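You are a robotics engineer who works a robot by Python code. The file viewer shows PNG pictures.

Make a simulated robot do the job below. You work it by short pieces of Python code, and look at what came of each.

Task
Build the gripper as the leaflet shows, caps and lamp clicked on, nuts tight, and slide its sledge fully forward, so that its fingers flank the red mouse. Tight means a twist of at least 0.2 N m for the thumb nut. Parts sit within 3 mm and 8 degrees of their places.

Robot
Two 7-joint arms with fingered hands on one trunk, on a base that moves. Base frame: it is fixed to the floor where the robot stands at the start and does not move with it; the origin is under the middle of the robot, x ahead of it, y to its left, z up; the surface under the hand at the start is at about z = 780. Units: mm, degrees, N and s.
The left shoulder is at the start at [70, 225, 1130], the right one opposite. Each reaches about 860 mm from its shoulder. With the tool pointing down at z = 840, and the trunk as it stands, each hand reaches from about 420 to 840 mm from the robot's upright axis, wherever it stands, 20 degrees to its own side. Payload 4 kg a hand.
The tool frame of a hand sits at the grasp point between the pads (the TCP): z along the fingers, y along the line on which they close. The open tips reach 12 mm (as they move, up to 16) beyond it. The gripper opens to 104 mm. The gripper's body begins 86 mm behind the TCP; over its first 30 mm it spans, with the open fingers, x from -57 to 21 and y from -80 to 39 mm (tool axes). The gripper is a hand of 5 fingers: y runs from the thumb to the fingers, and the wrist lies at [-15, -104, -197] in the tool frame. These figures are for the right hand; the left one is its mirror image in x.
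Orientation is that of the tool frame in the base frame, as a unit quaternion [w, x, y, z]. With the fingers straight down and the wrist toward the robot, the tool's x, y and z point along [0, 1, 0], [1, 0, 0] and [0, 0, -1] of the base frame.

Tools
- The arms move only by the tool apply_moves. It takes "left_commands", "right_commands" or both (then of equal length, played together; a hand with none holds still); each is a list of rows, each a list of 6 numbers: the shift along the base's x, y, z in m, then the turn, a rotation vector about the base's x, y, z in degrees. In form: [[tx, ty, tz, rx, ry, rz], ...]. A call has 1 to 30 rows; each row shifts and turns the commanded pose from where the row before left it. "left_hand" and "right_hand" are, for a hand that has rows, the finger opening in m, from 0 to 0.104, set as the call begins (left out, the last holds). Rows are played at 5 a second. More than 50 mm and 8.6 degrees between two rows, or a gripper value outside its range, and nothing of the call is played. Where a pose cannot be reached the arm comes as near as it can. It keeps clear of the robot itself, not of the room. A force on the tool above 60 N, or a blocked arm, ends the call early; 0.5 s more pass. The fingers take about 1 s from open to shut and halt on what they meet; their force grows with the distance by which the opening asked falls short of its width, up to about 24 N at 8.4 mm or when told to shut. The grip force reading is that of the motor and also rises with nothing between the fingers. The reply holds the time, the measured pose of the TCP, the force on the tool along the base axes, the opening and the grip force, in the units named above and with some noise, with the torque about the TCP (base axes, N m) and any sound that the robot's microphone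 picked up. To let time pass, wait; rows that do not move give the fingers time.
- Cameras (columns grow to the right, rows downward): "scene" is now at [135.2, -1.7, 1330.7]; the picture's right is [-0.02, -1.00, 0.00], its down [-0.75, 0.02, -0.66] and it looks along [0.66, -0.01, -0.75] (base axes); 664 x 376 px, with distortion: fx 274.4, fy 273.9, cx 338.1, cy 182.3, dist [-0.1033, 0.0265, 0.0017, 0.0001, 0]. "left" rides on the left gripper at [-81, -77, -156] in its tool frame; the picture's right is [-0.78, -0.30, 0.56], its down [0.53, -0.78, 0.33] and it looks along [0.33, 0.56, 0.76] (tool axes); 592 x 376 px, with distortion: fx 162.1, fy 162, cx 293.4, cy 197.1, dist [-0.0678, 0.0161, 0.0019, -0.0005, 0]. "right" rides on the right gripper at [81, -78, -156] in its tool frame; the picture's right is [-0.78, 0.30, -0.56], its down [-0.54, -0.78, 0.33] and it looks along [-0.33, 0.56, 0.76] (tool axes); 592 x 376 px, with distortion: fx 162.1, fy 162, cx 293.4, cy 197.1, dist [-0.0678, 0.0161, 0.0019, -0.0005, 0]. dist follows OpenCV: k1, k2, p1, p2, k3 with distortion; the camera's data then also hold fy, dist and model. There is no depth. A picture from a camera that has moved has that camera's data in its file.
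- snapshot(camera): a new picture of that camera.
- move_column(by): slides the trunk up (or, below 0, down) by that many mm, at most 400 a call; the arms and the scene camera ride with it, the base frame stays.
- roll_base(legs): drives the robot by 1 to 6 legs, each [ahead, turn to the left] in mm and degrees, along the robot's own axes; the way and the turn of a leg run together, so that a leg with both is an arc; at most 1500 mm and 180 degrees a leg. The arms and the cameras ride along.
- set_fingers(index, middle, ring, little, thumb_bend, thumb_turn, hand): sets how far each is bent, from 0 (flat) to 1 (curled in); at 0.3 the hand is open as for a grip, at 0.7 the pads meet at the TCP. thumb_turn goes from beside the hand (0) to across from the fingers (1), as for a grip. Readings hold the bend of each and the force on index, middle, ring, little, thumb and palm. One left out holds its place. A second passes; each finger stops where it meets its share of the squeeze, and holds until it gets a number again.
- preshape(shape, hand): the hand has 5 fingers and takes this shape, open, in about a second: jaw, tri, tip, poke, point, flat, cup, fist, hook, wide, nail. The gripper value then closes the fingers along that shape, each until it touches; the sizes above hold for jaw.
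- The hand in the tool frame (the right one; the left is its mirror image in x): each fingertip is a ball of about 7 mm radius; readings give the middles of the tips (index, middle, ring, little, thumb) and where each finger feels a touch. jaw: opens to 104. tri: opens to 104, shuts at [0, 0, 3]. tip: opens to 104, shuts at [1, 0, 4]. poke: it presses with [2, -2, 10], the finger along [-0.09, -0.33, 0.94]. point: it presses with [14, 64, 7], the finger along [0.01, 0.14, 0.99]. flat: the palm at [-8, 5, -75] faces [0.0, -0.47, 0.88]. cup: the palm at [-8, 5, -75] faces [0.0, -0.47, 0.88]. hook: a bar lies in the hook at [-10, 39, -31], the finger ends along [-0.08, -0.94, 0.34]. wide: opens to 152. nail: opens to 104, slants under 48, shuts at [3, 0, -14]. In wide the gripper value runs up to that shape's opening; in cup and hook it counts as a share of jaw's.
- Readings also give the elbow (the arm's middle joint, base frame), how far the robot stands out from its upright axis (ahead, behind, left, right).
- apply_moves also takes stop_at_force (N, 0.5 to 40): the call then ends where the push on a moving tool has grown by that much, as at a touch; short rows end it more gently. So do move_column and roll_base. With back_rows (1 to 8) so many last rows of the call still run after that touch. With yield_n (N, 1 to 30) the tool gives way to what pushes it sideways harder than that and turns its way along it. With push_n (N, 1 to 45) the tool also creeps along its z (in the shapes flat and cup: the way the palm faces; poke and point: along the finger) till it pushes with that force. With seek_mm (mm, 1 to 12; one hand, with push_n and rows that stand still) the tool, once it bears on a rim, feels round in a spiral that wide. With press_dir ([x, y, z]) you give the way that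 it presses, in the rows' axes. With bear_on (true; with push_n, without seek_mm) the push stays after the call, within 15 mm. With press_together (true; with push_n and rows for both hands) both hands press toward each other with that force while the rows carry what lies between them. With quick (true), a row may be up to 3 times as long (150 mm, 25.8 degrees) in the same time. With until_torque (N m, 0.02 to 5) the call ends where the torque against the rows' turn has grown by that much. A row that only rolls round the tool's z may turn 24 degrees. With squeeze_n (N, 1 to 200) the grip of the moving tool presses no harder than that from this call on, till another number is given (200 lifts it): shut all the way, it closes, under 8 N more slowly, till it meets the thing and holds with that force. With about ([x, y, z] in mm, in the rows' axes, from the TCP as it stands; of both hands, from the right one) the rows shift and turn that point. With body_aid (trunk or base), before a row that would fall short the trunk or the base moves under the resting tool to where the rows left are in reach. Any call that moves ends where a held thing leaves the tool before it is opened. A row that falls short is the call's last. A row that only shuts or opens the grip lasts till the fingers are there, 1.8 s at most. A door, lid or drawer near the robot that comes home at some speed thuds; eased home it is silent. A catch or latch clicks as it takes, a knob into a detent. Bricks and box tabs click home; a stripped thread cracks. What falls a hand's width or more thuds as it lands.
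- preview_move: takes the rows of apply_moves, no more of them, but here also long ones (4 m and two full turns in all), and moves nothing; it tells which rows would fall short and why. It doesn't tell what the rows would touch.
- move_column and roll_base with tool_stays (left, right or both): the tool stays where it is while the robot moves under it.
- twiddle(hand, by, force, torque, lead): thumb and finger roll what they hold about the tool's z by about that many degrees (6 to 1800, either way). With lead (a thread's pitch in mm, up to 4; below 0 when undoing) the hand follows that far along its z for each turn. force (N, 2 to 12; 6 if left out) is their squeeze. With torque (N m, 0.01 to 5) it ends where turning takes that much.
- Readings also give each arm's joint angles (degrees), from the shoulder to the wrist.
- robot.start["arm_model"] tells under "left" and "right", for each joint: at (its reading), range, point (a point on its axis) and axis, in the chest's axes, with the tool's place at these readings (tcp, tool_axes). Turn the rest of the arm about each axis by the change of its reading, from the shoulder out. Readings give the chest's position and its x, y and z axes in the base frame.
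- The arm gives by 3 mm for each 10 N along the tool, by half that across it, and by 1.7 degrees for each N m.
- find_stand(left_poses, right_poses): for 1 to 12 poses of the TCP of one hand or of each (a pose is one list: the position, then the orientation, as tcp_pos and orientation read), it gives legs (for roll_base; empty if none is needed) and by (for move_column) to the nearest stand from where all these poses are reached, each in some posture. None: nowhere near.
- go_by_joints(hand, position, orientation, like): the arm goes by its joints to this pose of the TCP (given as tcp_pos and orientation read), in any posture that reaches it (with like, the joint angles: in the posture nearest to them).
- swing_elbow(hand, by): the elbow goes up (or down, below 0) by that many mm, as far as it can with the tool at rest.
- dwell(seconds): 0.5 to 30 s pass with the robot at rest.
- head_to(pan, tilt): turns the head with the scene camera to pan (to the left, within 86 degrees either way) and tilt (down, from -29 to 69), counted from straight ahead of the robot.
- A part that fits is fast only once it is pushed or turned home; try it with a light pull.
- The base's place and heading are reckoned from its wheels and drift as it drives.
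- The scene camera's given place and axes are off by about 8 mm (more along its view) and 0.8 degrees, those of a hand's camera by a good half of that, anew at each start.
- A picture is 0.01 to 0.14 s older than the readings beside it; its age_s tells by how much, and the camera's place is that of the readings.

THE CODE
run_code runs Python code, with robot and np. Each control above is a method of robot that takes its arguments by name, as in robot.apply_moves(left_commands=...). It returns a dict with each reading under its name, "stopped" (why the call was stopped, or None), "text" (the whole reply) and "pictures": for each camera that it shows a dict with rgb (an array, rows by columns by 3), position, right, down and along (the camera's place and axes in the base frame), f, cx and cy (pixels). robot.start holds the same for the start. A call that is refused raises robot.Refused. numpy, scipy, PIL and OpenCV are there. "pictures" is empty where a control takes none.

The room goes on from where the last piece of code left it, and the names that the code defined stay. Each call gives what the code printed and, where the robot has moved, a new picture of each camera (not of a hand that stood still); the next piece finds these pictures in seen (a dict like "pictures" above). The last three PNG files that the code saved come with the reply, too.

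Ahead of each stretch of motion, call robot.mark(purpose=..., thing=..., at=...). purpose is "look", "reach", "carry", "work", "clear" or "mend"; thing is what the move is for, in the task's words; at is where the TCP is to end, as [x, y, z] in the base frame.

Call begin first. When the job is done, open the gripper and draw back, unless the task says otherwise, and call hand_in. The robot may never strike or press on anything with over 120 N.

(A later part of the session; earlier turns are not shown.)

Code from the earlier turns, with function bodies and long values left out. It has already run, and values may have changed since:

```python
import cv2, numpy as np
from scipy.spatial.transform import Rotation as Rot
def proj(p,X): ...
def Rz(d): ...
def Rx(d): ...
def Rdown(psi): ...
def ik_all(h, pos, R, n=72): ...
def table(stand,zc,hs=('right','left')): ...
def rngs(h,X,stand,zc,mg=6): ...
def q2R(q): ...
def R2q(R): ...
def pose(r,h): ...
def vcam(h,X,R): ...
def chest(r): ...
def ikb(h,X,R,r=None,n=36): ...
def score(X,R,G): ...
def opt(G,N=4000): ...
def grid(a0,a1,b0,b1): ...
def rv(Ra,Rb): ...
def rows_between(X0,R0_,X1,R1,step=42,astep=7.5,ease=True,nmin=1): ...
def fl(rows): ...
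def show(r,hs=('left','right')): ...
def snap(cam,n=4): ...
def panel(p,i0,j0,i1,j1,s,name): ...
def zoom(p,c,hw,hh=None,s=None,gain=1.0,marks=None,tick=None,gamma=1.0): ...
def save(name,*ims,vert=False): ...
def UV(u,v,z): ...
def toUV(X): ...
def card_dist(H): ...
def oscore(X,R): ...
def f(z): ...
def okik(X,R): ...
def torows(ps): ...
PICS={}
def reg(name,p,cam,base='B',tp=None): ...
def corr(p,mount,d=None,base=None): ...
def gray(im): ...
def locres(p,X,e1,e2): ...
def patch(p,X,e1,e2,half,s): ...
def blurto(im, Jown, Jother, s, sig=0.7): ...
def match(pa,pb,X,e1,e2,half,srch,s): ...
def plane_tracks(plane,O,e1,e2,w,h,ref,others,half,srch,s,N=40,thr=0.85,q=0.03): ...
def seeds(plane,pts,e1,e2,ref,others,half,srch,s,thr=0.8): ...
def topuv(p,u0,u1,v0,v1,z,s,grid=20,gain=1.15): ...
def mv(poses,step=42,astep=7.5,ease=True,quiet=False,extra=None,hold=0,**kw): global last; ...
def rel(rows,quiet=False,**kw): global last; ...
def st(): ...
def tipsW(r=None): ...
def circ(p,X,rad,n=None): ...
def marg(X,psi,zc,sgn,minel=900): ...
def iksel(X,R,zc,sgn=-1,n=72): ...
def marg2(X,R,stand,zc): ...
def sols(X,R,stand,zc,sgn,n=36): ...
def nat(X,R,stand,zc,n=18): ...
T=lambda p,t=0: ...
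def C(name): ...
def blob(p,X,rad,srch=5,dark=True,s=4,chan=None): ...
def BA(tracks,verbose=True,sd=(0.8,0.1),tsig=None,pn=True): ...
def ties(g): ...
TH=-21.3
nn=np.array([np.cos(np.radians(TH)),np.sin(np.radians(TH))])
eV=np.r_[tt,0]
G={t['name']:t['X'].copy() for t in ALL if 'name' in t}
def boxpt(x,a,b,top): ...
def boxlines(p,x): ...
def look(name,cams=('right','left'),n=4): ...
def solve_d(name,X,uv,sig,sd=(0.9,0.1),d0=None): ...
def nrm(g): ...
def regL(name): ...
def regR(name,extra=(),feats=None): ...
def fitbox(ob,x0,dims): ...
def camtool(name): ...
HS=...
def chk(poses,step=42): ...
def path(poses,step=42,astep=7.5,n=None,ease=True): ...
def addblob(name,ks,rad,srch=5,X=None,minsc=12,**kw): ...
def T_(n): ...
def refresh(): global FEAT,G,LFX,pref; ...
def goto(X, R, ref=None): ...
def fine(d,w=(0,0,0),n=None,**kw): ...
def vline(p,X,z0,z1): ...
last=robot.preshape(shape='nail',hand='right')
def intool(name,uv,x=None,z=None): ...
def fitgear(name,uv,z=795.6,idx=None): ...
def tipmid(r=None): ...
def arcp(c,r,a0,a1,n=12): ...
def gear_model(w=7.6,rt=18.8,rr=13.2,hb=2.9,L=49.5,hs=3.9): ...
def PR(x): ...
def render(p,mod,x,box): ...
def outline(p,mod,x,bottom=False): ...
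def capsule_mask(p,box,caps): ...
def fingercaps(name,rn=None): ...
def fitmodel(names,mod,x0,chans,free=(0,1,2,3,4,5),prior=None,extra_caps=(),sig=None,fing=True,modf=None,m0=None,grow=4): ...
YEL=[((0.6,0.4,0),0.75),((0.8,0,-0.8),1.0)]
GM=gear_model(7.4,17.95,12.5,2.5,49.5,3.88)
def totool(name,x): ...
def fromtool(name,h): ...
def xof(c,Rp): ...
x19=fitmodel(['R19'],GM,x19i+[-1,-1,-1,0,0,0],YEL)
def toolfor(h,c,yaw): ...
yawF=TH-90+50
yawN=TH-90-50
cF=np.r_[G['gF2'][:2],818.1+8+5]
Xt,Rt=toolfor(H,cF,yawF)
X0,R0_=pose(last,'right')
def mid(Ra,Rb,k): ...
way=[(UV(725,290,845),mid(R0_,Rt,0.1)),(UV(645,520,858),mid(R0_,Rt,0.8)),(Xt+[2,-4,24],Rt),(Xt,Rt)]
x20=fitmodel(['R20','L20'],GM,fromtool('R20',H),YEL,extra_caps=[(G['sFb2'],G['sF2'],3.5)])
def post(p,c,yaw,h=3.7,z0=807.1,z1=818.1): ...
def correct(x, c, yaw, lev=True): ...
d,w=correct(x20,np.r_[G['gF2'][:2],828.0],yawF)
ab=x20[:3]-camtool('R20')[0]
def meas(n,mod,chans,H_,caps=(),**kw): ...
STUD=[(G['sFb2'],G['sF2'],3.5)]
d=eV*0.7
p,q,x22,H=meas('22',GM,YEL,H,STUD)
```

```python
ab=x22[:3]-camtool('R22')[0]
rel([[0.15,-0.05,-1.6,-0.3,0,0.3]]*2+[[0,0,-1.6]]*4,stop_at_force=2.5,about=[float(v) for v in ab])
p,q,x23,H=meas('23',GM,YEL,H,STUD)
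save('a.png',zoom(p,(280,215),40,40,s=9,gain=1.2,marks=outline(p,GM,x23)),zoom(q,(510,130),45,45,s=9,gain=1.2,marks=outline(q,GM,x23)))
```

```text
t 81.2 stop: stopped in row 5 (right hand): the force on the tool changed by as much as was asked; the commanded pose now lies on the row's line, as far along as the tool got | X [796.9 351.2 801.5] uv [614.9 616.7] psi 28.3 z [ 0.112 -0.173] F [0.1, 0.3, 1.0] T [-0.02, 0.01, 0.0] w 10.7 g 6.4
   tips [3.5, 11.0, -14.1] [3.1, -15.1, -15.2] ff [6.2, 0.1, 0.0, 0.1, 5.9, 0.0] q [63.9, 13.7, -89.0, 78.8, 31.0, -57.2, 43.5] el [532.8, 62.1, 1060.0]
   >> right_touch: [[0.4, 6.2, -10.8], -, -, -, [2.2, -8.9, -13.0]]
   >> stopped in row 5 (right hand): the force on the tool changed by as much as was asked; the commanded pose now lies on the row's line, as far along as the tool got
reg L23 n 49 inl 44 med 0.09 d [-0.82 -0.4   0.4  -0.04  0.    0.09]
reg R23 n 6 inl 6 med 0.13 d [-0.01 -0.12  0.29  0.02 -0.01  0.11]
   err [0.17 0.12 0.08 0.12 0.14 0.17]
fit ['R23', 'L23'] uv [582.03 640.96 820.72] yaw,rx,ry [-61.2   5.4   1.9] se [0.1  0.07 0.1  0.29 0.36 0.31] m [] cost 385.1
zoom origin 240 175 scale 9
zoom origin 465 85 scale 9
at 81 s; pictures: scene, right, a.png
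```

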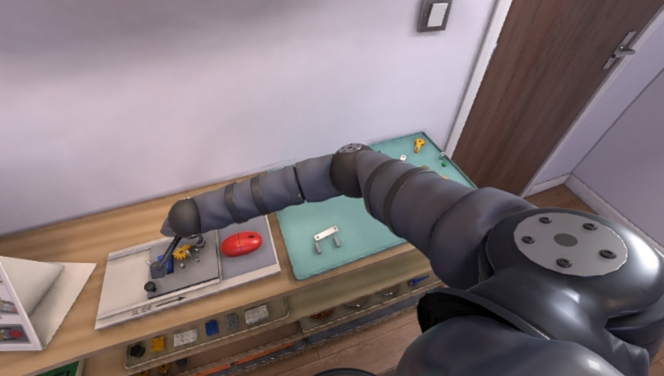

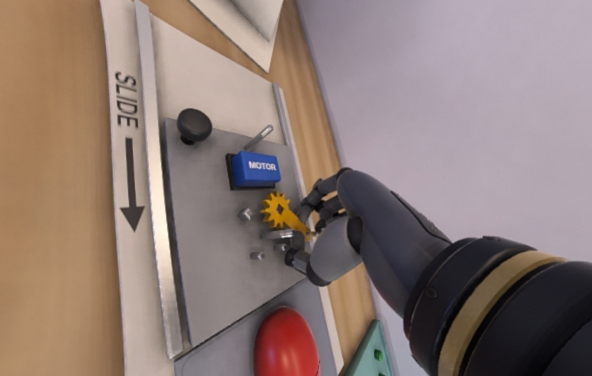

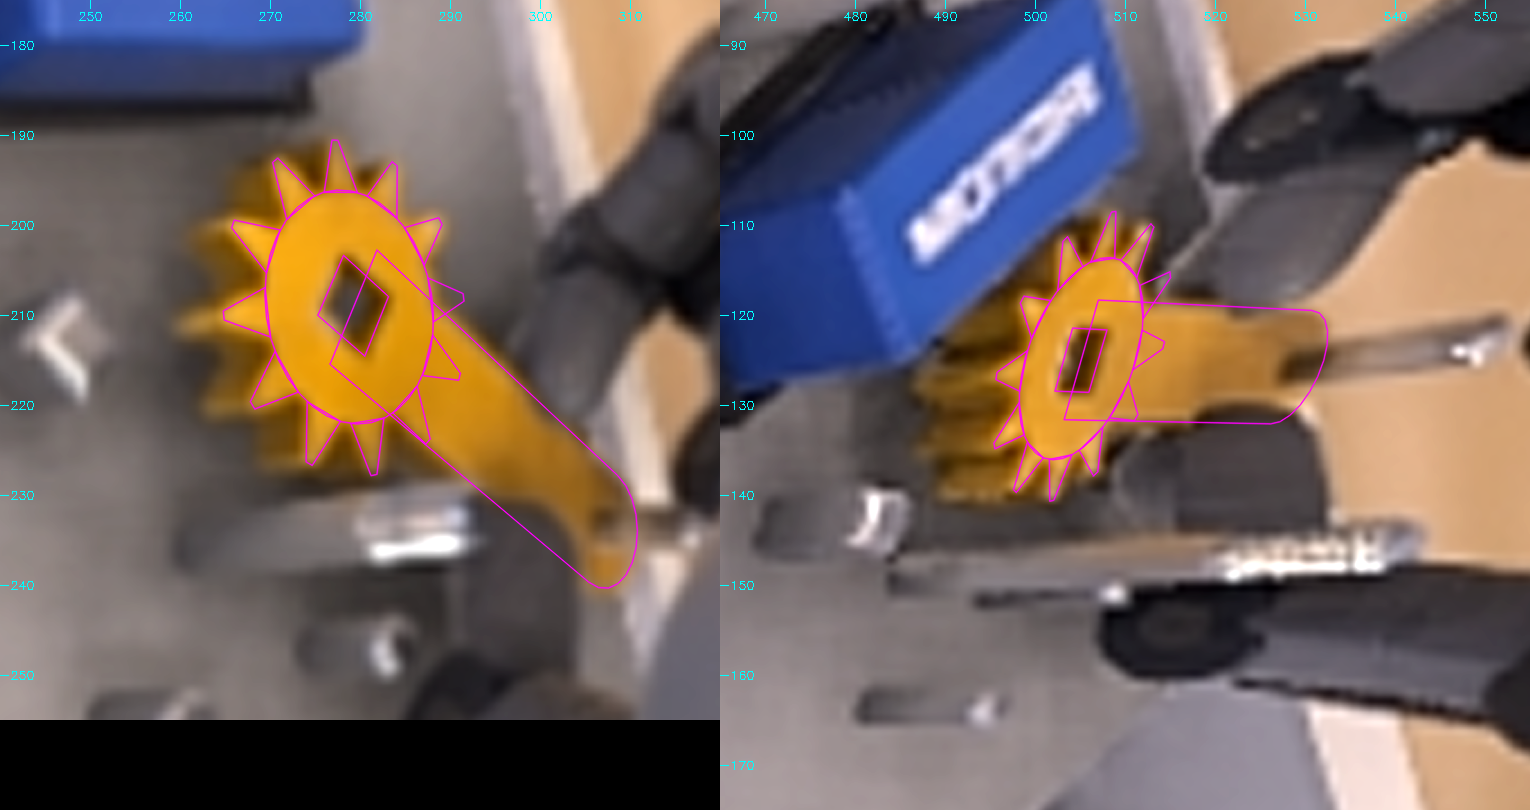

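```python
rel([[0,0,0.8],[0,0,0],[0,0,0]],right_hand=0.024)
p,q=look('24'); q=regL('L24'); p=regR('R24')
x24=fitmodel(['R24','L24'],GM,x23-[0,0,2.5,0,2.5,1],YEL,extra_caps=STUD)
save('a.png',zoom(p,(280,215),40,40,s=9,gain=1.2,marks=outline(p,GM,x24)),zoom(q,(510,130),45,45,s=9,gain=1.2,marks=outline(q,GM,x24)))
```

```text
t 82.9 stop: None | X [796.6 350.1 802.9] uv [615.  615.6] psi 28.3 z [ 0.112 -0.173] F [0.1, -0.4, 0.2] T [0.04, 0.0, 0.02] w 24.3 g 0.0
   tips [2.8, 18.4, -14.0] [3.4, -19.9, -15.2] ff [0.1, 0.0, 0.1, 0.0, 0.0, 0.0] q [63.9, 13.9, -89.0, 79.0, 31.0, -57.3, 43.5] el [535.7, 62.8, 1057.9]
reg L24 n 49 inl 46 med 0.09 d [-0.8  -0.43  0.39 -0.04  0.01  0.08]
reg R24 n 6 inl 6 med 0.11 d [ 0.07 -0.41 -0.65 -0.02  0.    0.09]
   err [0.14 0.04 0.07 0.1  0.12 0.21]
fit ['R24', 'L24'] uv [582.02 640.98 820.44] yaw,rx,ry [-61.2   5.    1.4] se [0.09 0.07 0.09 0.22 0.33 0.28] m [] cost 395.9
zoom origin 240 175 scale 9
zoom origin 465 85 scale 9
at 83 s; pictures: scene, right, a.png
```

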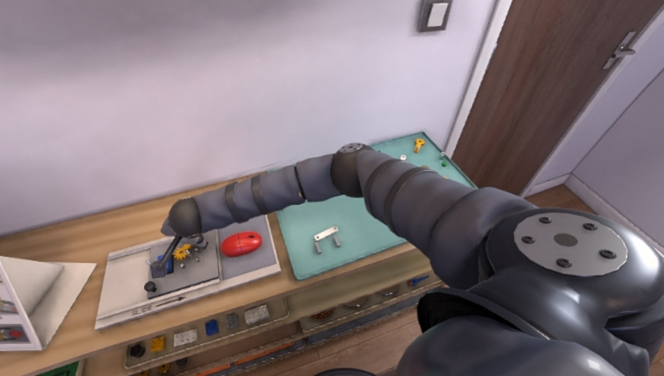

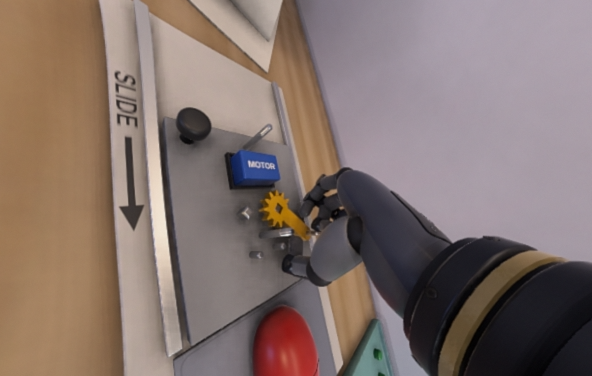

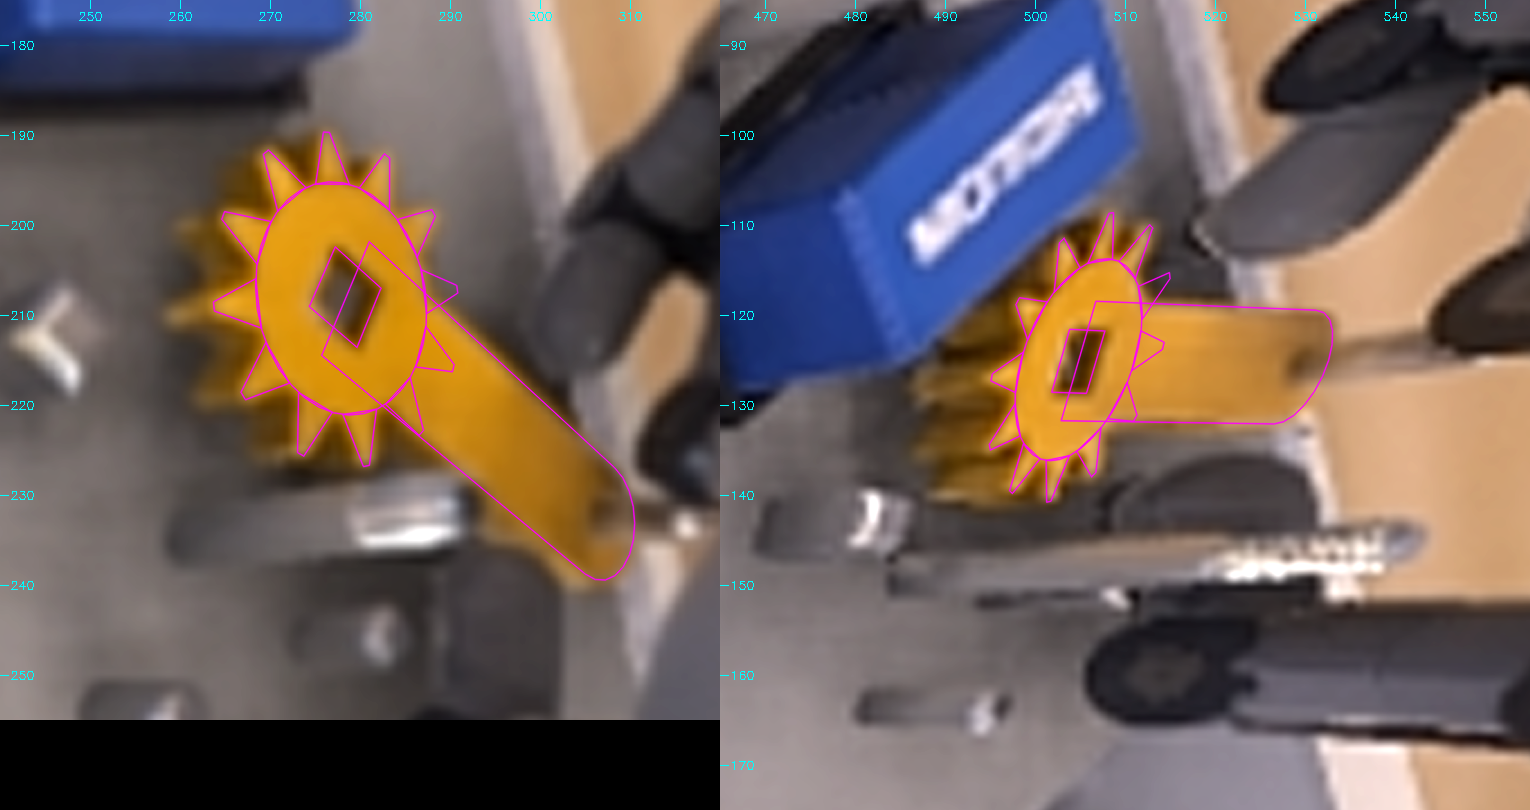

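```python
Rp=Rdown(55)@Rx(14); tipc=np.array([3,1,-7.5])
Pp=np.r_[G['gF2'][:2],829]+Rz(yawF)@[11.5,0.5,0]
Xp=Pp-Rp@tipc
robot.mark(purpose="work",thing="gear arm",at=[float(v) for v in np.round(Xp-[0,0,14])])
X0,R0_=pose(last,'right')
rel([[0,0,6],[0,0,12]],quiet=True)
mv([(Xp+[0,0,2]+Rz(yawF)@[10,0,0],mid(R0_,Rp,0.75)),(Xp,Rp)],right_hand=0.0,squeeze_n=6)
p,q=look('25'); q=regL('L25'); p=regR('R25')
X,R=camtool('R25'); print('tip at',np.round(toUV(X+R@tipc),1),'wanted',np.round(toUV(Pp),1))
save('a.png',zoom(p,(290,222),45,45,s=8,gain=1.2,marks=[proj(p,Pp-[0,0,9])]),zoom(q,(520,130),45,45,s=9,gain=1.2,marks=[proj(q,Pp-[0,0,9]),proj(q,X+R@tipc)]))
```

```text
t 85.6 stop: None | X [782.3 371.1 823.4] uv [594.1 629.9] psi 55.1 z [-0.14  -0.199] F [-1.4, 0.6, 0.4] T [0.02, -0.02, 0.03] w 0.1 g 5.7
   tips [4.2, 3.6, -13.4] [1.7, -7.1, -15.7] ff [0.1, 0.0, 0.1, 0.0, 0.0, 0.1] q [69.4, 7.3, -84.5, 61.6, 72.9, -59.9, -5.6] el [553.4, 100.0, 1088.4]
reg L25 n 49 inl 46 med 0.11 d [-0.81 -0.43  0.41 -0.03  0.    0.09]
reg R25 n 6 inl 6 med 0.05 d [-0.41 -0.59 -0.25 -0.03  0.02  0.02]
   err [0.03 0.06 0.01 0.04 0.1  0.05]
tip at [590.5 634.2 829.7] wanted [591.7 634.3 829. ]
zoom origin 245 177 scale 8
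zoom origin 475 85 scale 9
at 86 s; pictures: scene, right, a.png
```

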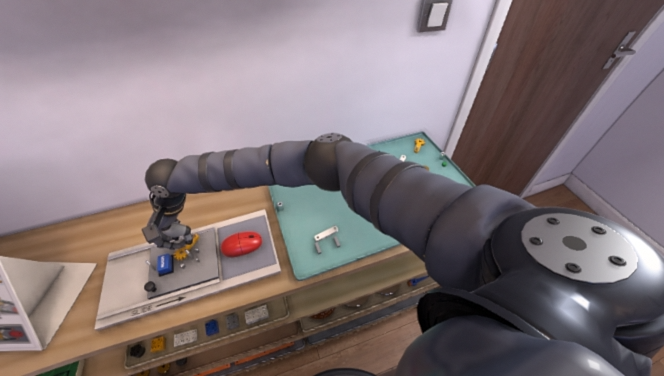

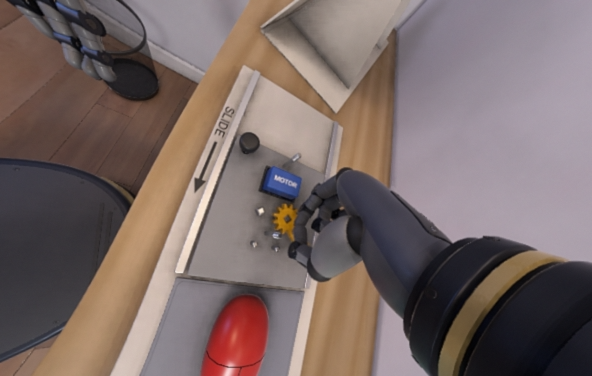

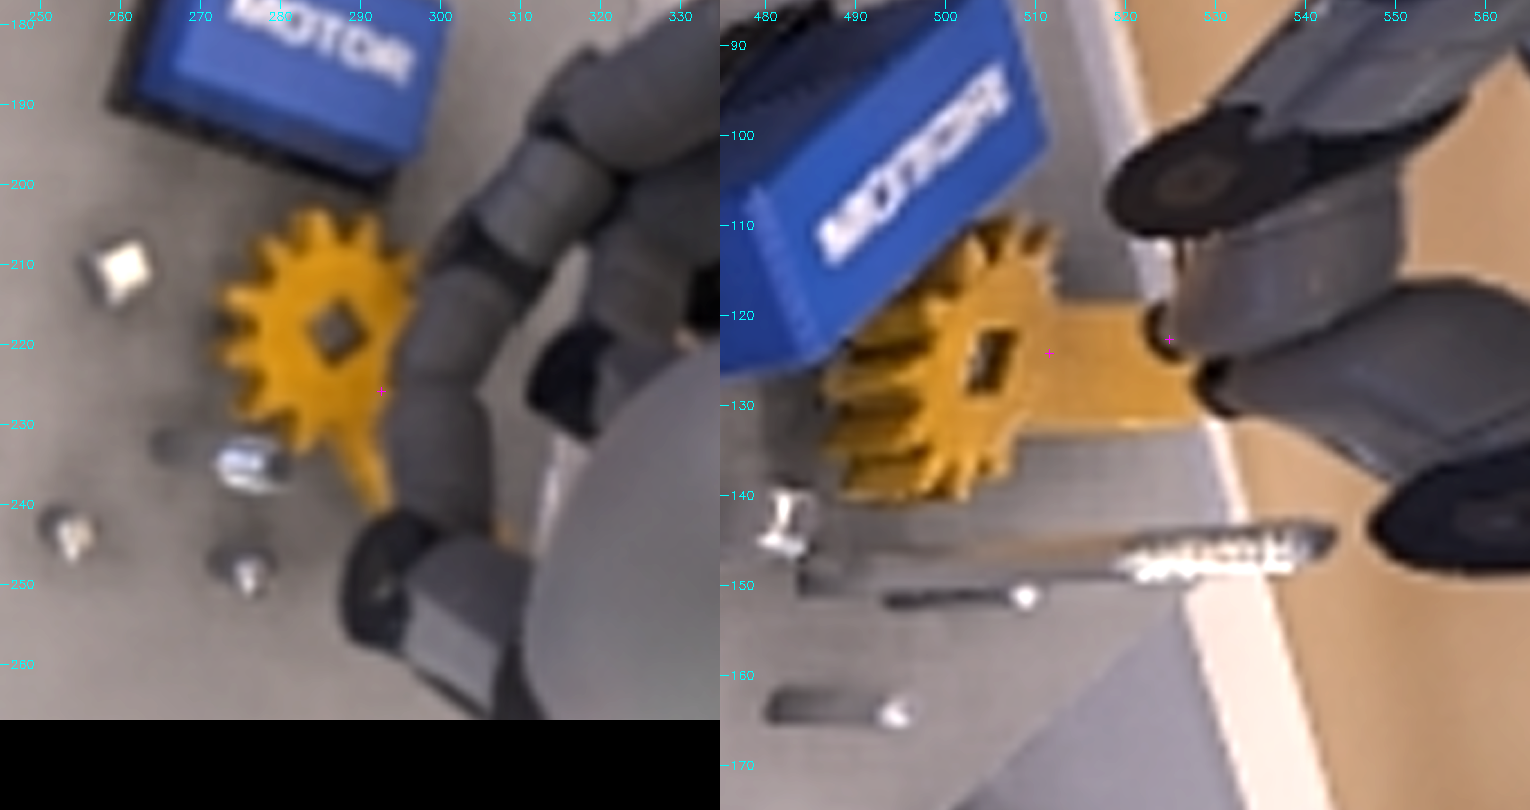

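```python
rel([[0,0,-4]]*2+[[0,0,-2.5]]*6,stop_at_force=7)
p,q=look('26'); q=regL('L26'); p=regR('R26')
x26=fitmodel(['R26','L26'],GM,[*x24[:2],816,yawF,0,0],YEL,extra_caps=STUD)
save('a.png',zoom(p,(290,222),45,45,s=8,gain=1.2,marks=outline(p,GM,x26)),zoom(q,(510,130),45,45,s=9,gain=1.2,marks=outline(q,GM,x26)))
```

```text
t 87.7 stop: stopped in row 8 (right hand): the force on the tool changed by as much as was asked; the commanded pose now lies on the row's line, as far along as the tool got | X [784.4 373.  808.6] uv [595.3 632.5] psi 54.7 z [-0.139 -0.195] F [2.3, -1.7, 2.4] T [0.03, 0.01, 0.0] w 0.1 g 5.7
   tips [5.3, 2.5, -14.1] [3.1, -7.0, -15.7] ff [0.7, 0.0, 0.0, 0.1, 0.0, 0.0] q [67.9, 6.8, -84.5, 59.9, 72.1, -58.3, -6.6] el [550.2, 100.7, 1076.7]
   >> right_touch: [[4.7, 19.1, -9.2], -, -, -, -]
   >> stopped in row 8 (right hand): the force on the tool changed by as much as was asked; the commanded pose now lies on the row's line, as far along as the tool got
reg L26 n 48 inl 46 med 0.08 d [-0.78 -0.36  0.38 -0.03 -0.    0.09]
reg R26 n 6 inl 6 med 0.03 d [-0.36 -0.88 -0.65 -0.05  0.02  0.01]
   err [0.02 0.02 0.03 0.03 0.18 0.06]
fit ['R26', 'L26'] uv [582.29 641.   814.79] yaw,rx,ry [-61.6  -0.5  -1.5] se [0.15 0.17 0.17 0.65 0.64 0.71] m [] cost 211.5
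zoom origin 245 177 scale 8
zoom origin 465 85 scale 9
at 88 s; pictures: scene, right, a.png
```

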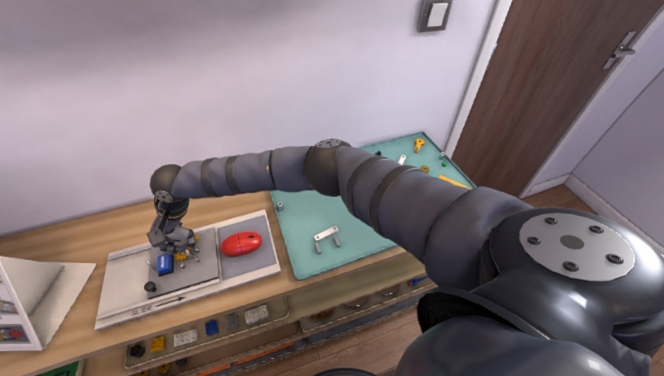

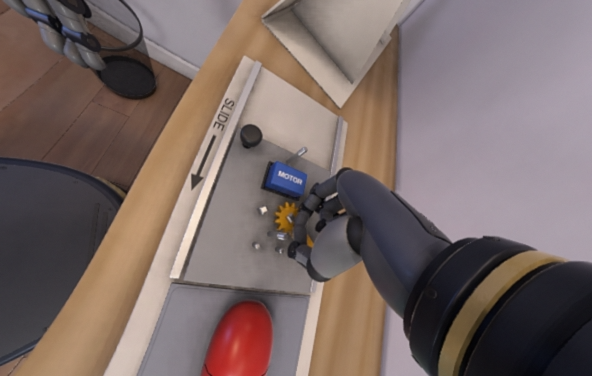

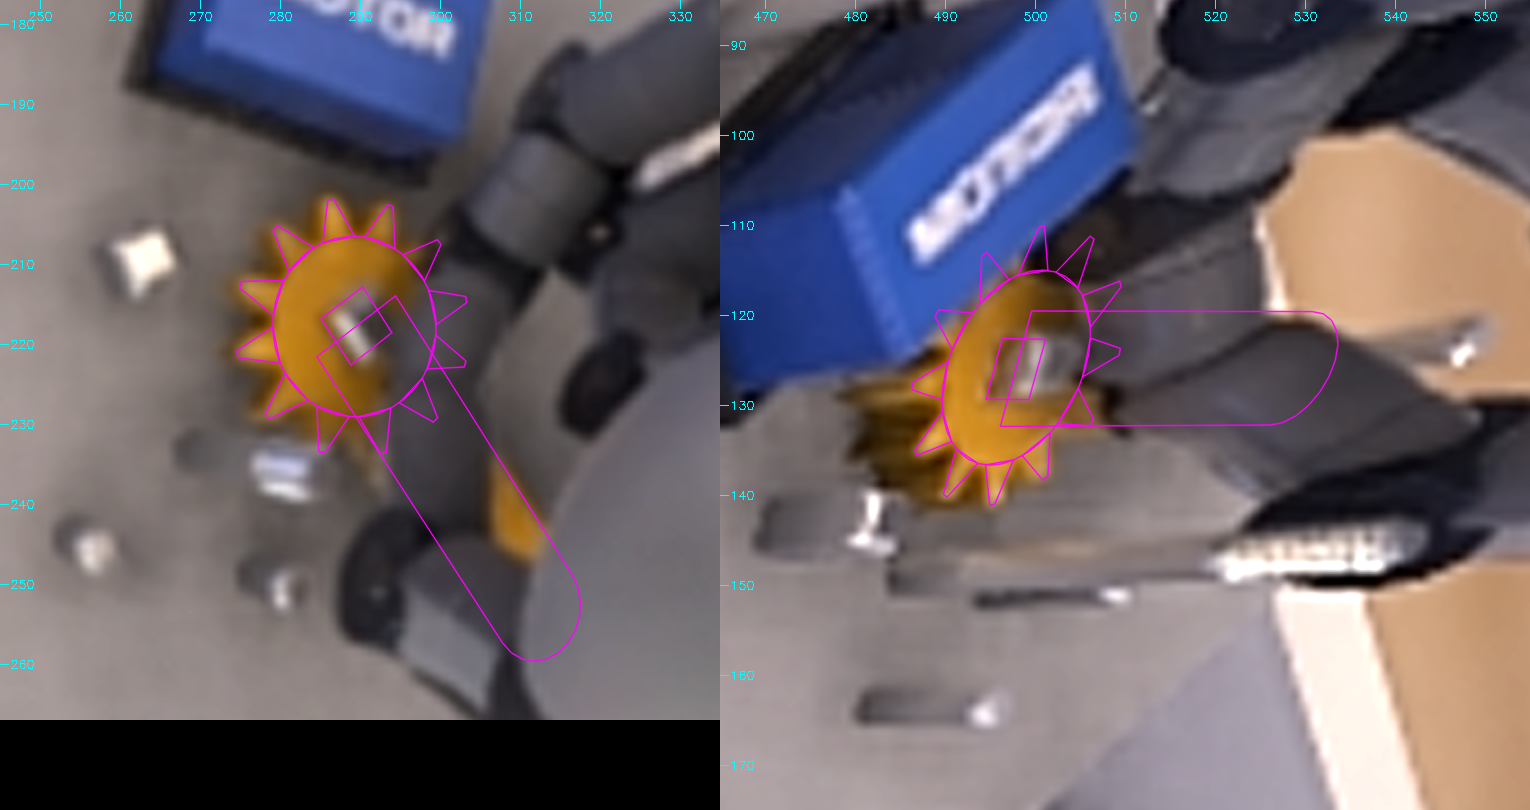

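```python
S26,=look('26',('scene',))
save('a.png',*[topuv(C(k),620,820,-200,30,795.6,2.2) for k in ('S26','S0','R0')])
xb=fitmodel(['S26','S0'],GM,[*UV(766,-131,795.6),114,0,0],YEL,free=(0,1,3),fing=False)
c0,Rc=chest(last); stand=(c0[0],c0[1],np.degrees(np.arctan2(Rc[1,0],Rc[0,0])))
for tl in (-10,-14,-18,-22):
    R=T(xb[3]-90,tl); X=np.r_[xb[:2],793]+Rz(xb[3])@[36,0,0]-R@[2.3,-1,-14.7]
    print(tl,[(zc,round(nat(X,R,stand,zc,36))) for zc in (1050,1100,1150,1200)],'max u',round(((X+HS[:,:3]@R.T)[:,:2]@nn+HS[:,3]).max()))
```

```text
fit ['S26', 'S0'] uv [ 762.5  -130.43  795.6 ] yaw,rx,ry [113.9   0.    0. ] se [0.3  0.33 0.51] m [] cost 38.4
-10 [(1050, 16), (1100, 10), (1150, -8), (1200, -1)] max u 795
-14 [(1050, 24), (1100, 19), (1150, 10), (1200, -1)] max u 793
-18 [(1050, 30), (1100, 26), (1150, 18), (1200, 5)] max u 790
-22 [(1050, 36), (1100, 32), (1150, 25), (1200, 14)] max u 788
at 88 s; pictures: a.png
```

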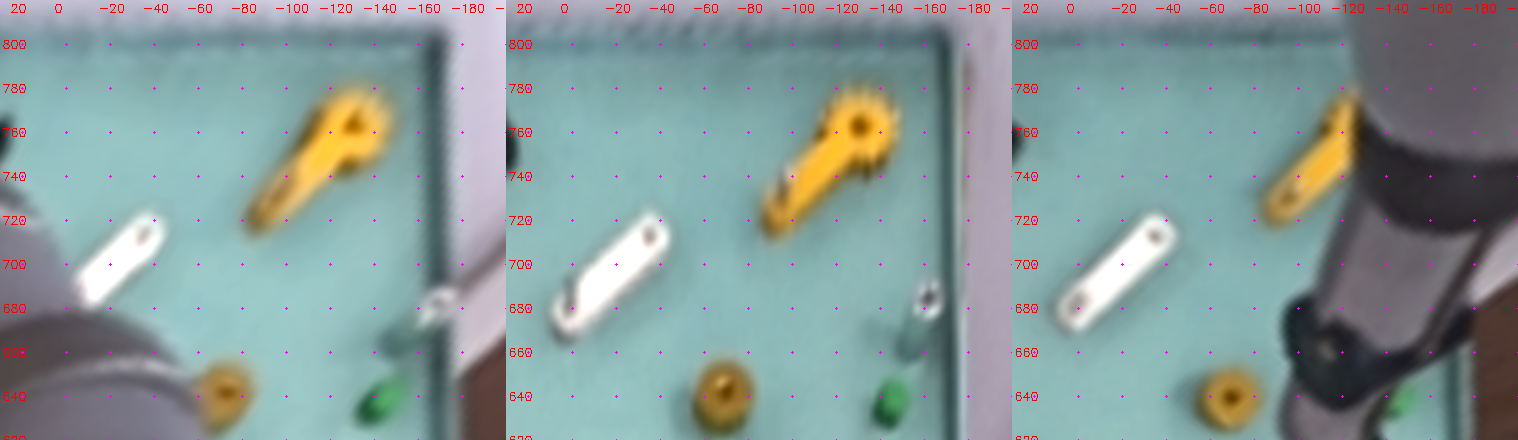

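```python
def handcaps(X,R,w=10):
    W=lambda v:X+R@np.array(v,float); i=np.array([3,7+w/2,-14]); t=np.array([2,-9-w/2,-14.5])
    c=[(W(i),W(i+[1,14,-5]),7),(W(i+[1,14,-5]),W([6,36,-42]),8.5),(W([6,36,-42]),W([8,25,-85]),11),(W(t),W(t+[1,-22,-5]),9),(W(t+[1,-22,-5]),W([0,-42,-55]),11),(W([0,-42,-65]),W([0,-45,-110]),22)]
    for x,z in ((-9,0),(-25,-7),(-38,-14)): c+=[(W([x,-4,-47+z]),W([x-1,6,-34+z]),7),(W([x-1,6,-34+z]),W([x-3,28,-42+z]),8),(W([x-3,28,-42+z]),W([x-5,27,-85]),10)]
    return c
def drawcaps(p,caps): 
    o=[]
    for a,b,r in caps:
        h=cv2.convexHull(np.vstack([circ(p,a,r),circ(p,b,r)]).astype(np.float32))[:,0]; o.append(np.vstack([h,h[:1]]))
    return o
Rn=T(yawN-90,-14); xN=np.r_[G['gN2'][:2],828,yawN,0,0]; Xn=xN[:3]+Rz(yawN)@[36,0,-2]-Rn@[2.3,-1,-14.7]
q=C('L26'); v=vcam('right',Xn,Rn); v['rgb']=PICS['R23']['p']['rgb']
save('a.png',zoom(q,(490,140),70,70,s=5,marks=drawcaps(q,handcaps(Xn,Rn))+outline(q,GM,xN)),zoom(v,(305,230),60,60,s=6,marks=outline(v,GM,xN)))
```

```text
zoom origin 420 70 scale 5
zoom origin 245 170 scale 6
at 88 s; pictures: a.png
```

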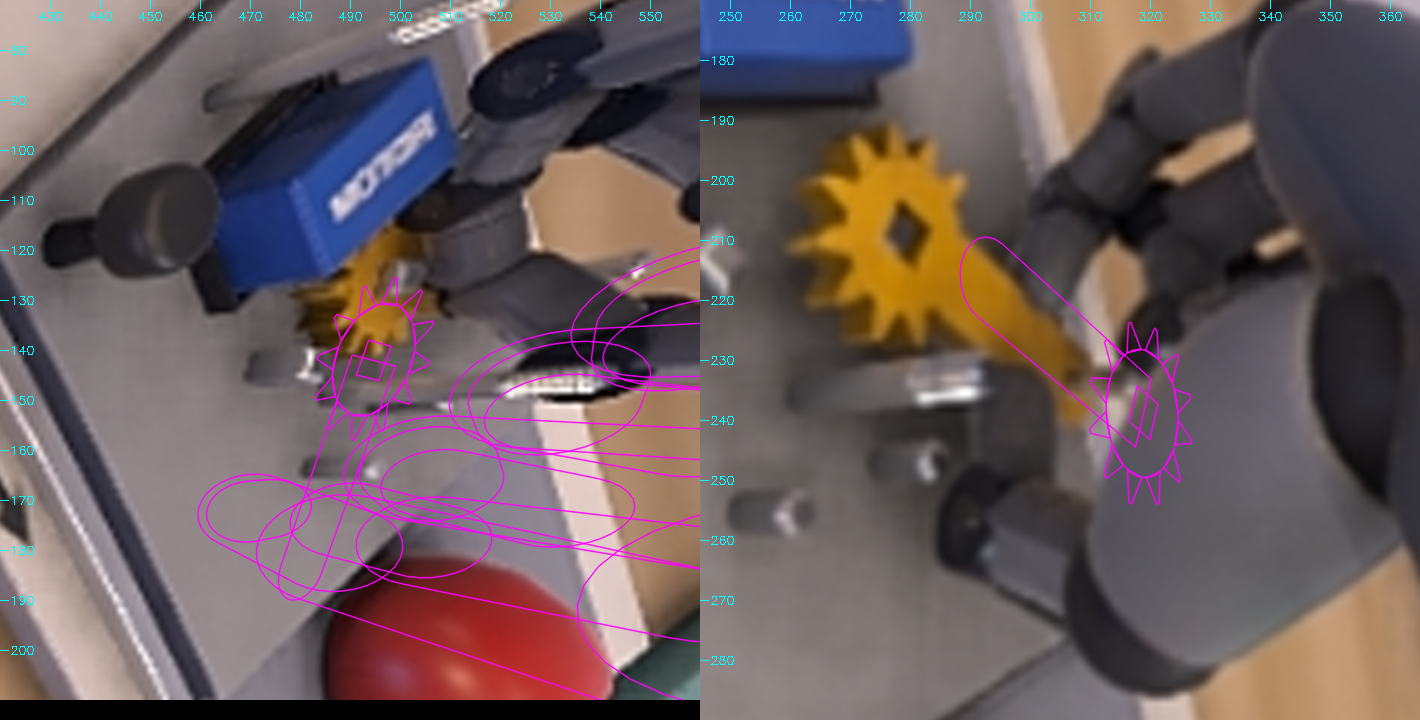

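```python
RB=T(xb[3]-90,-14); PgB=np.r_[xb[:2],793]+Rz(xb[3])@[36,0,0]; XB=PgB-RB@[2.3,-1,-14.7]; print(XB)
X0,R0_=pose(last,'right')
robot.mark(purpose="clear",thing="gear arm",at=[786,368,850])
rel([[0,0,6],[1,-2,22]],quiet=True)
robot.mark(purpose="reach",thing="second gear arm",at=[float(v) for v in np.round(XB)])
way=[(UV(610,590,868),mid(R0_,RB,0.1)),(UV(700,200,890),mid(R0_,RB,0.6)),(np.r_[XB[:2],897],RB)]
chk(way); mv(way,right_hand=0.026)
last=robot.move_column(by=-90,tool_stays='left'); st(); show(last,('left',))
p,q=look('27'); q=regL('L27')
save('a.png',zoom(p,(290,235),60,60,s=6,gain=1.2,marks=outline(p,GM,xb)),topuv(p,660,820,-180,-20,795.6,4.5,grid=10))
```

```text
[ 651.70461385 -370.47019839  779.29307318]
rows 21 max u [661, 667, 679, 690, 700, 709, 718, 725, 733, 739, 746, 753, 759, 766, 771, 776, 781, 785, 788, 791, 792, 793]
every row is in reach
right fingertips at the last pose, as now bent (base frame): [[653.0, -362.0, 908.0], [649.0, -366.0, 955.0], [653.0, -380.0, 966.0], [656.0, -390.0, 973.0], [644.0, -368.0, 910.0]]
t 93.1 stop: None | X [ 653.8 -370.6  895.6] uv [ 743.8 -107.8] psi 23.9 z [ 0.1   -0.214] F [0.0, 0.6, 0.7] T [0.0, 0.03, 0.0] w 26.8 g 0.2
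   tips [2.1, 21.1, -13.8] [0.9, -20.8, -14.8] ff [0.0, 0.0, 0.0, 0.1, 0.0, 0.0] q [58.2, 72.9, -65.4, 39.7, 122.9, -54.9, -81.8] el [324.1, -172.8, 1146.6]
t 95.0 stop: None | X [ 654.3 -370.7  805.5] uv [ 744.3 -107.7] psi 23.6 z [ 0.099 -0.214] F [-0.1, 0.0, 0.0] T [0.01, -0.01, 0.0] w 26.8 g 0.1
   tips [2.1, 21.1, -13.8] [0.9, -20.8, -14.8] ff [0.0, 0.0, 0.0, 0.0, 0.1, 0.0] q [60.5, 73.4, -68.7, 39.8, 124.3, -54.6, -81.9] el [322.0, -170.9, 1057.6]
t 95.0 stopped: None
left [557.  557.5 798.6] psi 39.9 z [-0.134 -0.825 -0.549] F [-0.3, -0.1, 0.6] T [0.04, 0.0, -0.03] w 103.7 g 0.1 q [-8.4, 78.1, -15.8, 134.7, 71.1, -55.7, 112.3] el [314.7, 910.6, 1036.9]
reg L27 n 49 inl 42 med 0.10 d [-0.72 -0.46  0.34 -0.04  0.03  0.08]
zoom origin 230 175 scale 6
at 95 s; pictures: scene, right, a.png
```

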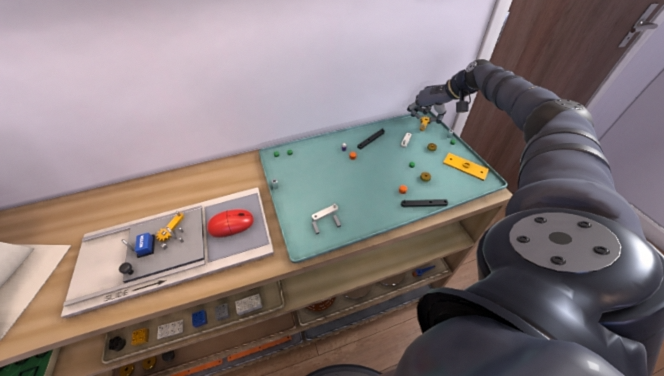

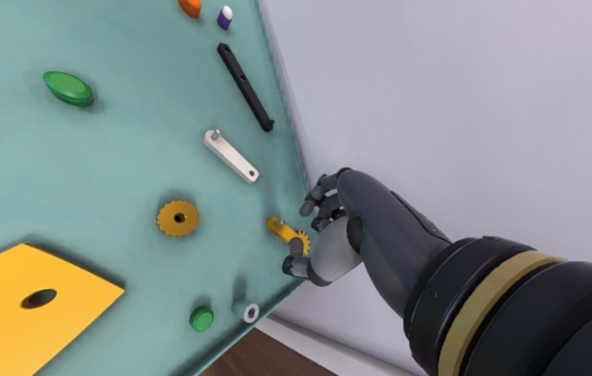

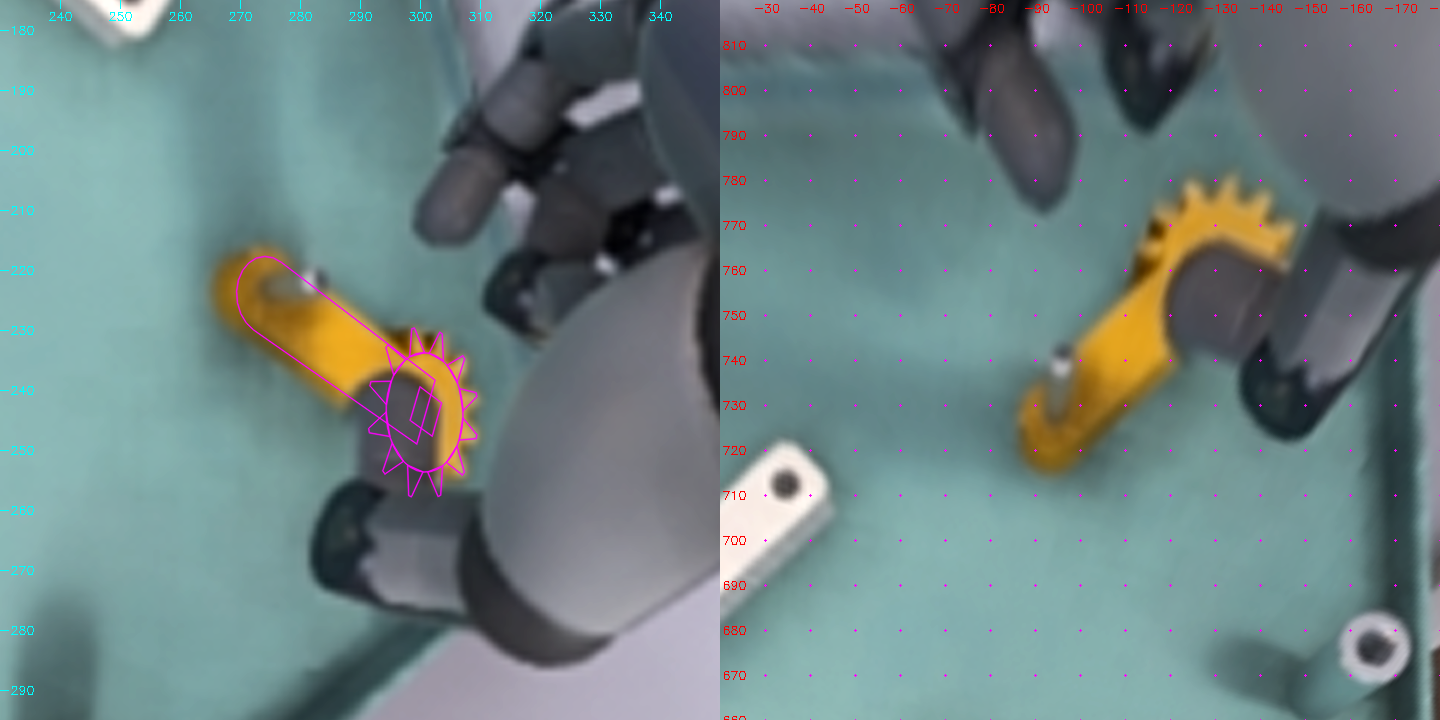

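```python
xb=fitmodel(['R27'],GM,xb,YEL,free=(0,1,3))
def nailpick(Pg,R,ref,floor=787.5,squeeze=7,lift=True):
    # Pg: xy of the grasp point; tips come down to the floor, shut with a push, lift
    tm=tipmid(); Xg=np.r_[Pg[:2],floor+5.5]-R@tm; d,w=goto(Xg,R,ref); print('move',np.round(d,1),np.round(w,1))
    dz=d[2]+6
    rel([[d[0]*0.6,d[1]*0.6,dz*0.25,*(w*0.6)],[d[0]*0.4,d[1]*0.4,dz*0.35,*(w*0.4)],[0,0,dz*0.4]]+[[0,0,-2.5]]*4,stop_at_force=2.5)
    if not last['stopped']: print('NO CONTACT'); return False
    print('   tips z',np.round([t[2] for t in tipsW()],1))
    if max(t[2] for t in tipsW())>floor+9.5: print('HIGH CONTACT'); return False
    rel([[0,0,0]]*6,right_hand=0.0,squeeze_n=squeeze,push_n=3,press_dir=[0,0,-1]); return True
RB=T(xb[3]-90,-14)
ok=nailpick(xb[:3]+Rz(xb[3])@[36,0,0],RB,'R27')
p,=look('28',('right',))
x28=fitmodel(['R28'],GM,xb,YEL,free=(0,1,3))
if ok:
    robot.mark(purpose="carry",thing="second gear arm",at=[708,385,800])
    rel([[0,0,4],[0,0,8],[0,0,8],[0,0,8]])
    p2_,=look('29',('right',))
    H=totool('R28',x28)
    save('a.png',zoom(p,(300,230),40,40,s=9,gain=1.2,marks=outline(p,GM,x28)),zoom(p2_,(300,230),40,40,s=9,gain=1.2,marks=outline(p2_,GM,fromtool('R29',H))))
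```

```text
fit ['R27'] uv [ 761.65 -130.77  795.6 ] yaw,rx,ry [110.4   0.    0. ] se [0.23 0.22 0.4 ] m [] cost 81.9
move [ -3.5   0.5 -27.7] [-0.3 -0.  -3.5]
t 97.3 stop: stopped in row 7 (right hand): the force on the tool changed by as much as was asked; the commanded pose now lies on the row's line, as far along as the tool got | X [ 650.5 -370.7  780.7] uv [ 740.7 -109.1] psi 20.3 z [ 0.082 -0.229] F [-0.4, 0.1, 2.3] T [0.02, -0.01, -0.04] w 26.1 g 0.0
   tips [2.3, 20.4, -13.6] [0.9, -20.8, -14.8] ff [1.5, 0.0, 0.0, 0.0, 0.0, 0.1] q [55.9, 73.5, -68.6, 42.0, 125.5, -48.7, -79.5] el [316.4, -175.9, 1048.8]
   >> right_touch: [[6.5, 16.1, -6.9], -, -, -, -]
   >> stopped in row 7 (right hand): the force on the tool changed by as much as was asked; the commanded pose now lies on the row's line, as far along as the tool got
   tips z [793.3 794.9]
t 99.8 stop: None | X [ 650.1 -370.5  780.8] uv [ 740.3 -109. ] psi 20.3 z [ 0.082 -0.229] F [-0.6, -0.5, 2.3] T [0.02, -0.01, -0.01] w 10.8 g 7.1
   tips [3.1, 12.7, -15.0] [3.2, -13.9, -15.4] ff [7.6, 0.0, 0.0, 0.1, 6.3, 0.0] q [55.7, 73.7, -68.4, 42.2, 125.5, -48.6, -79.4] el [319.4, -178.2, 1048.6]
   >> right_touch: [[2.6, 7.1, -9.6], -, -, -, [1.7, -7.9, -13.4]]
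fit ['R28'] uv [ 757.37 -136.11  795.6 ] yaw,rx,ry [105.9   0.    0. ] se [0.56 0.32 1.  ] m [] cost 33.4
t 101.1 stop: None | X [ 652.1 -370.6  806.3] uv [ 742.2 -108.4] psi 20.3 z [ 0.082 -0.229] F [-0.7, 0.3, 0.0] T [0.02, 0.0, 0.02] w 10.7 g 2.8
   tips [3.0, 10.5, -13.8] [3.2, -13.9, -15.4] ff [2.2, 0.0, 0.0, 0.0, 2.4, 0.0] q [58.5, 75.7, -68.1, 45.1, 121.8, -50.5, -75.6] el [309.3, -178.8, 1062.9]
   >> right_touch: [[-0.4, 5.8, -8.5], -, -, -, [-0.6, -8.8, -8.5]]
zoom origin 260 190 scale 9
zoom origin 260 190 scale 9
at 101 s; pictures: scene, right, a.png
```

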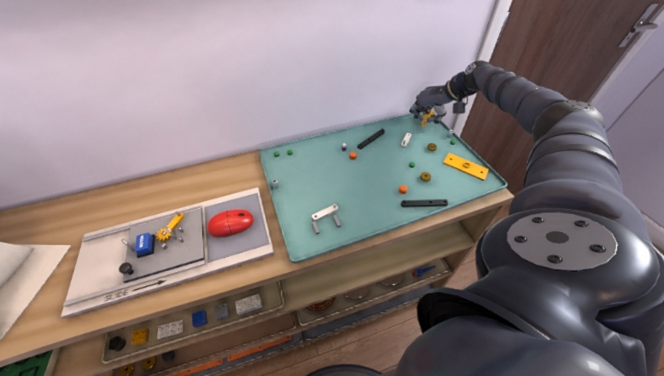

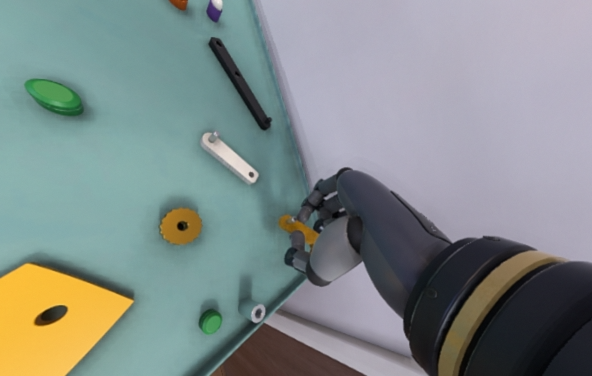

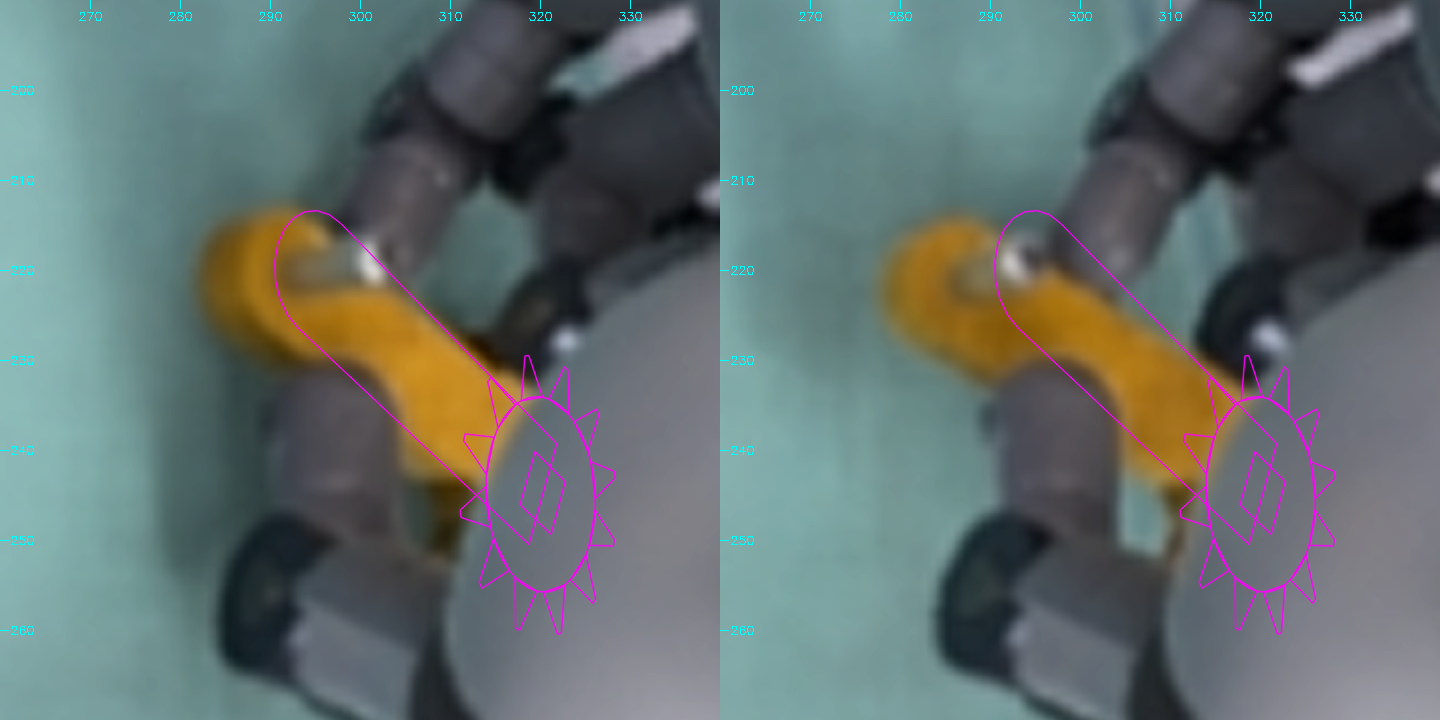

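```python
S29,=look('29',('scene',))
def pinpts(x,mod,h=15): R=PR(x); return x[:3]+R@[mod['L'],0,0],x[:3]+R@[mod['L'],0,h]
def ol2(p,mod,x): a,b=pinpts(x,mod); return outline(p,mod,x)+[proj(p,np.array([a,b]))]
x28=fitmodel(['R28'],GM,xb,YEL,free=(0,1,3),fing=False,extra_caps=[(a,b,r-2.5) for a,b,r in fingercaps('R28')])
H=totool('R28',x28); xi=fromtool('R29',H)
res=[]
for tl in (0,7,14):
    Rr_=Rot.from_rotvec(PR(xi)[:,1]*tl,degrees=True).as_matrix(); piv=xi[:3]+PR(xi)@[36,0,-4]
    res.append(fitmodel(['R29','S29'],GM,xof(piv+Rr_@(xi[:3]-piv)-[0,0,3],Rr_@PR(xi)),YEL,fing=False,extra_caps=[(a,b,r-2) for a,b,r in fingercaps('R29')]))
print(np.round(xi,1),np.round(res,1))
save('a.png',zoom(C('R28'),(300,230),30,30,s=9,gain=1.2,marks=ol2(C('R28'),GM,x28)),zoom(C('R29'),(300,230),30,30,s=9,gain=1.2,marks=ol2(C('R29'),GM,res[2])),zoom(S29,(427,117),17,17,s=16,gain=1.3))
```

```text
fit ['R28'] uv [ 757.35 -136.93  795.6 ] yaw,rx,ry [104.4   0.    0. ] se [0.37 0.3  0.71] m [] cost 73.4
fit ['R29', 'S29'] uv [ 761.61 -135.71  820.56] yaw,rx,ry [103.4 -13.2   6.3] se [0.51 0.46 0.59 1.09 1.43 2.2 ] m [] cost 83.2
fit ['R29', 'S29'] uv [ 760.51 -134.22  823.57] yaw,rx,ry [112.5  -4.4 -22.4] se [0.41 0.39 0.69 0.83 1.36 1.8 ] m [] cost 66.5
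fit ['R29', 'S29'] uv [ 758.73 -134.17  825.57] yaw,rx,ry [111.4  -7.7 -23.2] se [0.59 0.54 0.7  0.88 1.6  1.97] m [] cost 69.6
[ 658.3 -404.   821.2  104.6    0.1   -0. ] [[ 660.3 -403.1  820.6  103.4  -13.2    6.3]
 [ 659.8 -401.3  823.6  112.5   -4.4  -22.4]
 [ 658.2 -400.6  825.6  111.4   -7.7  -23.2]]
zoom origin 270 200 scale 9
zoom origin 270 200 scale 9
zoom origin 410 100 scale 16
at 101 s; pictures: a.png
```

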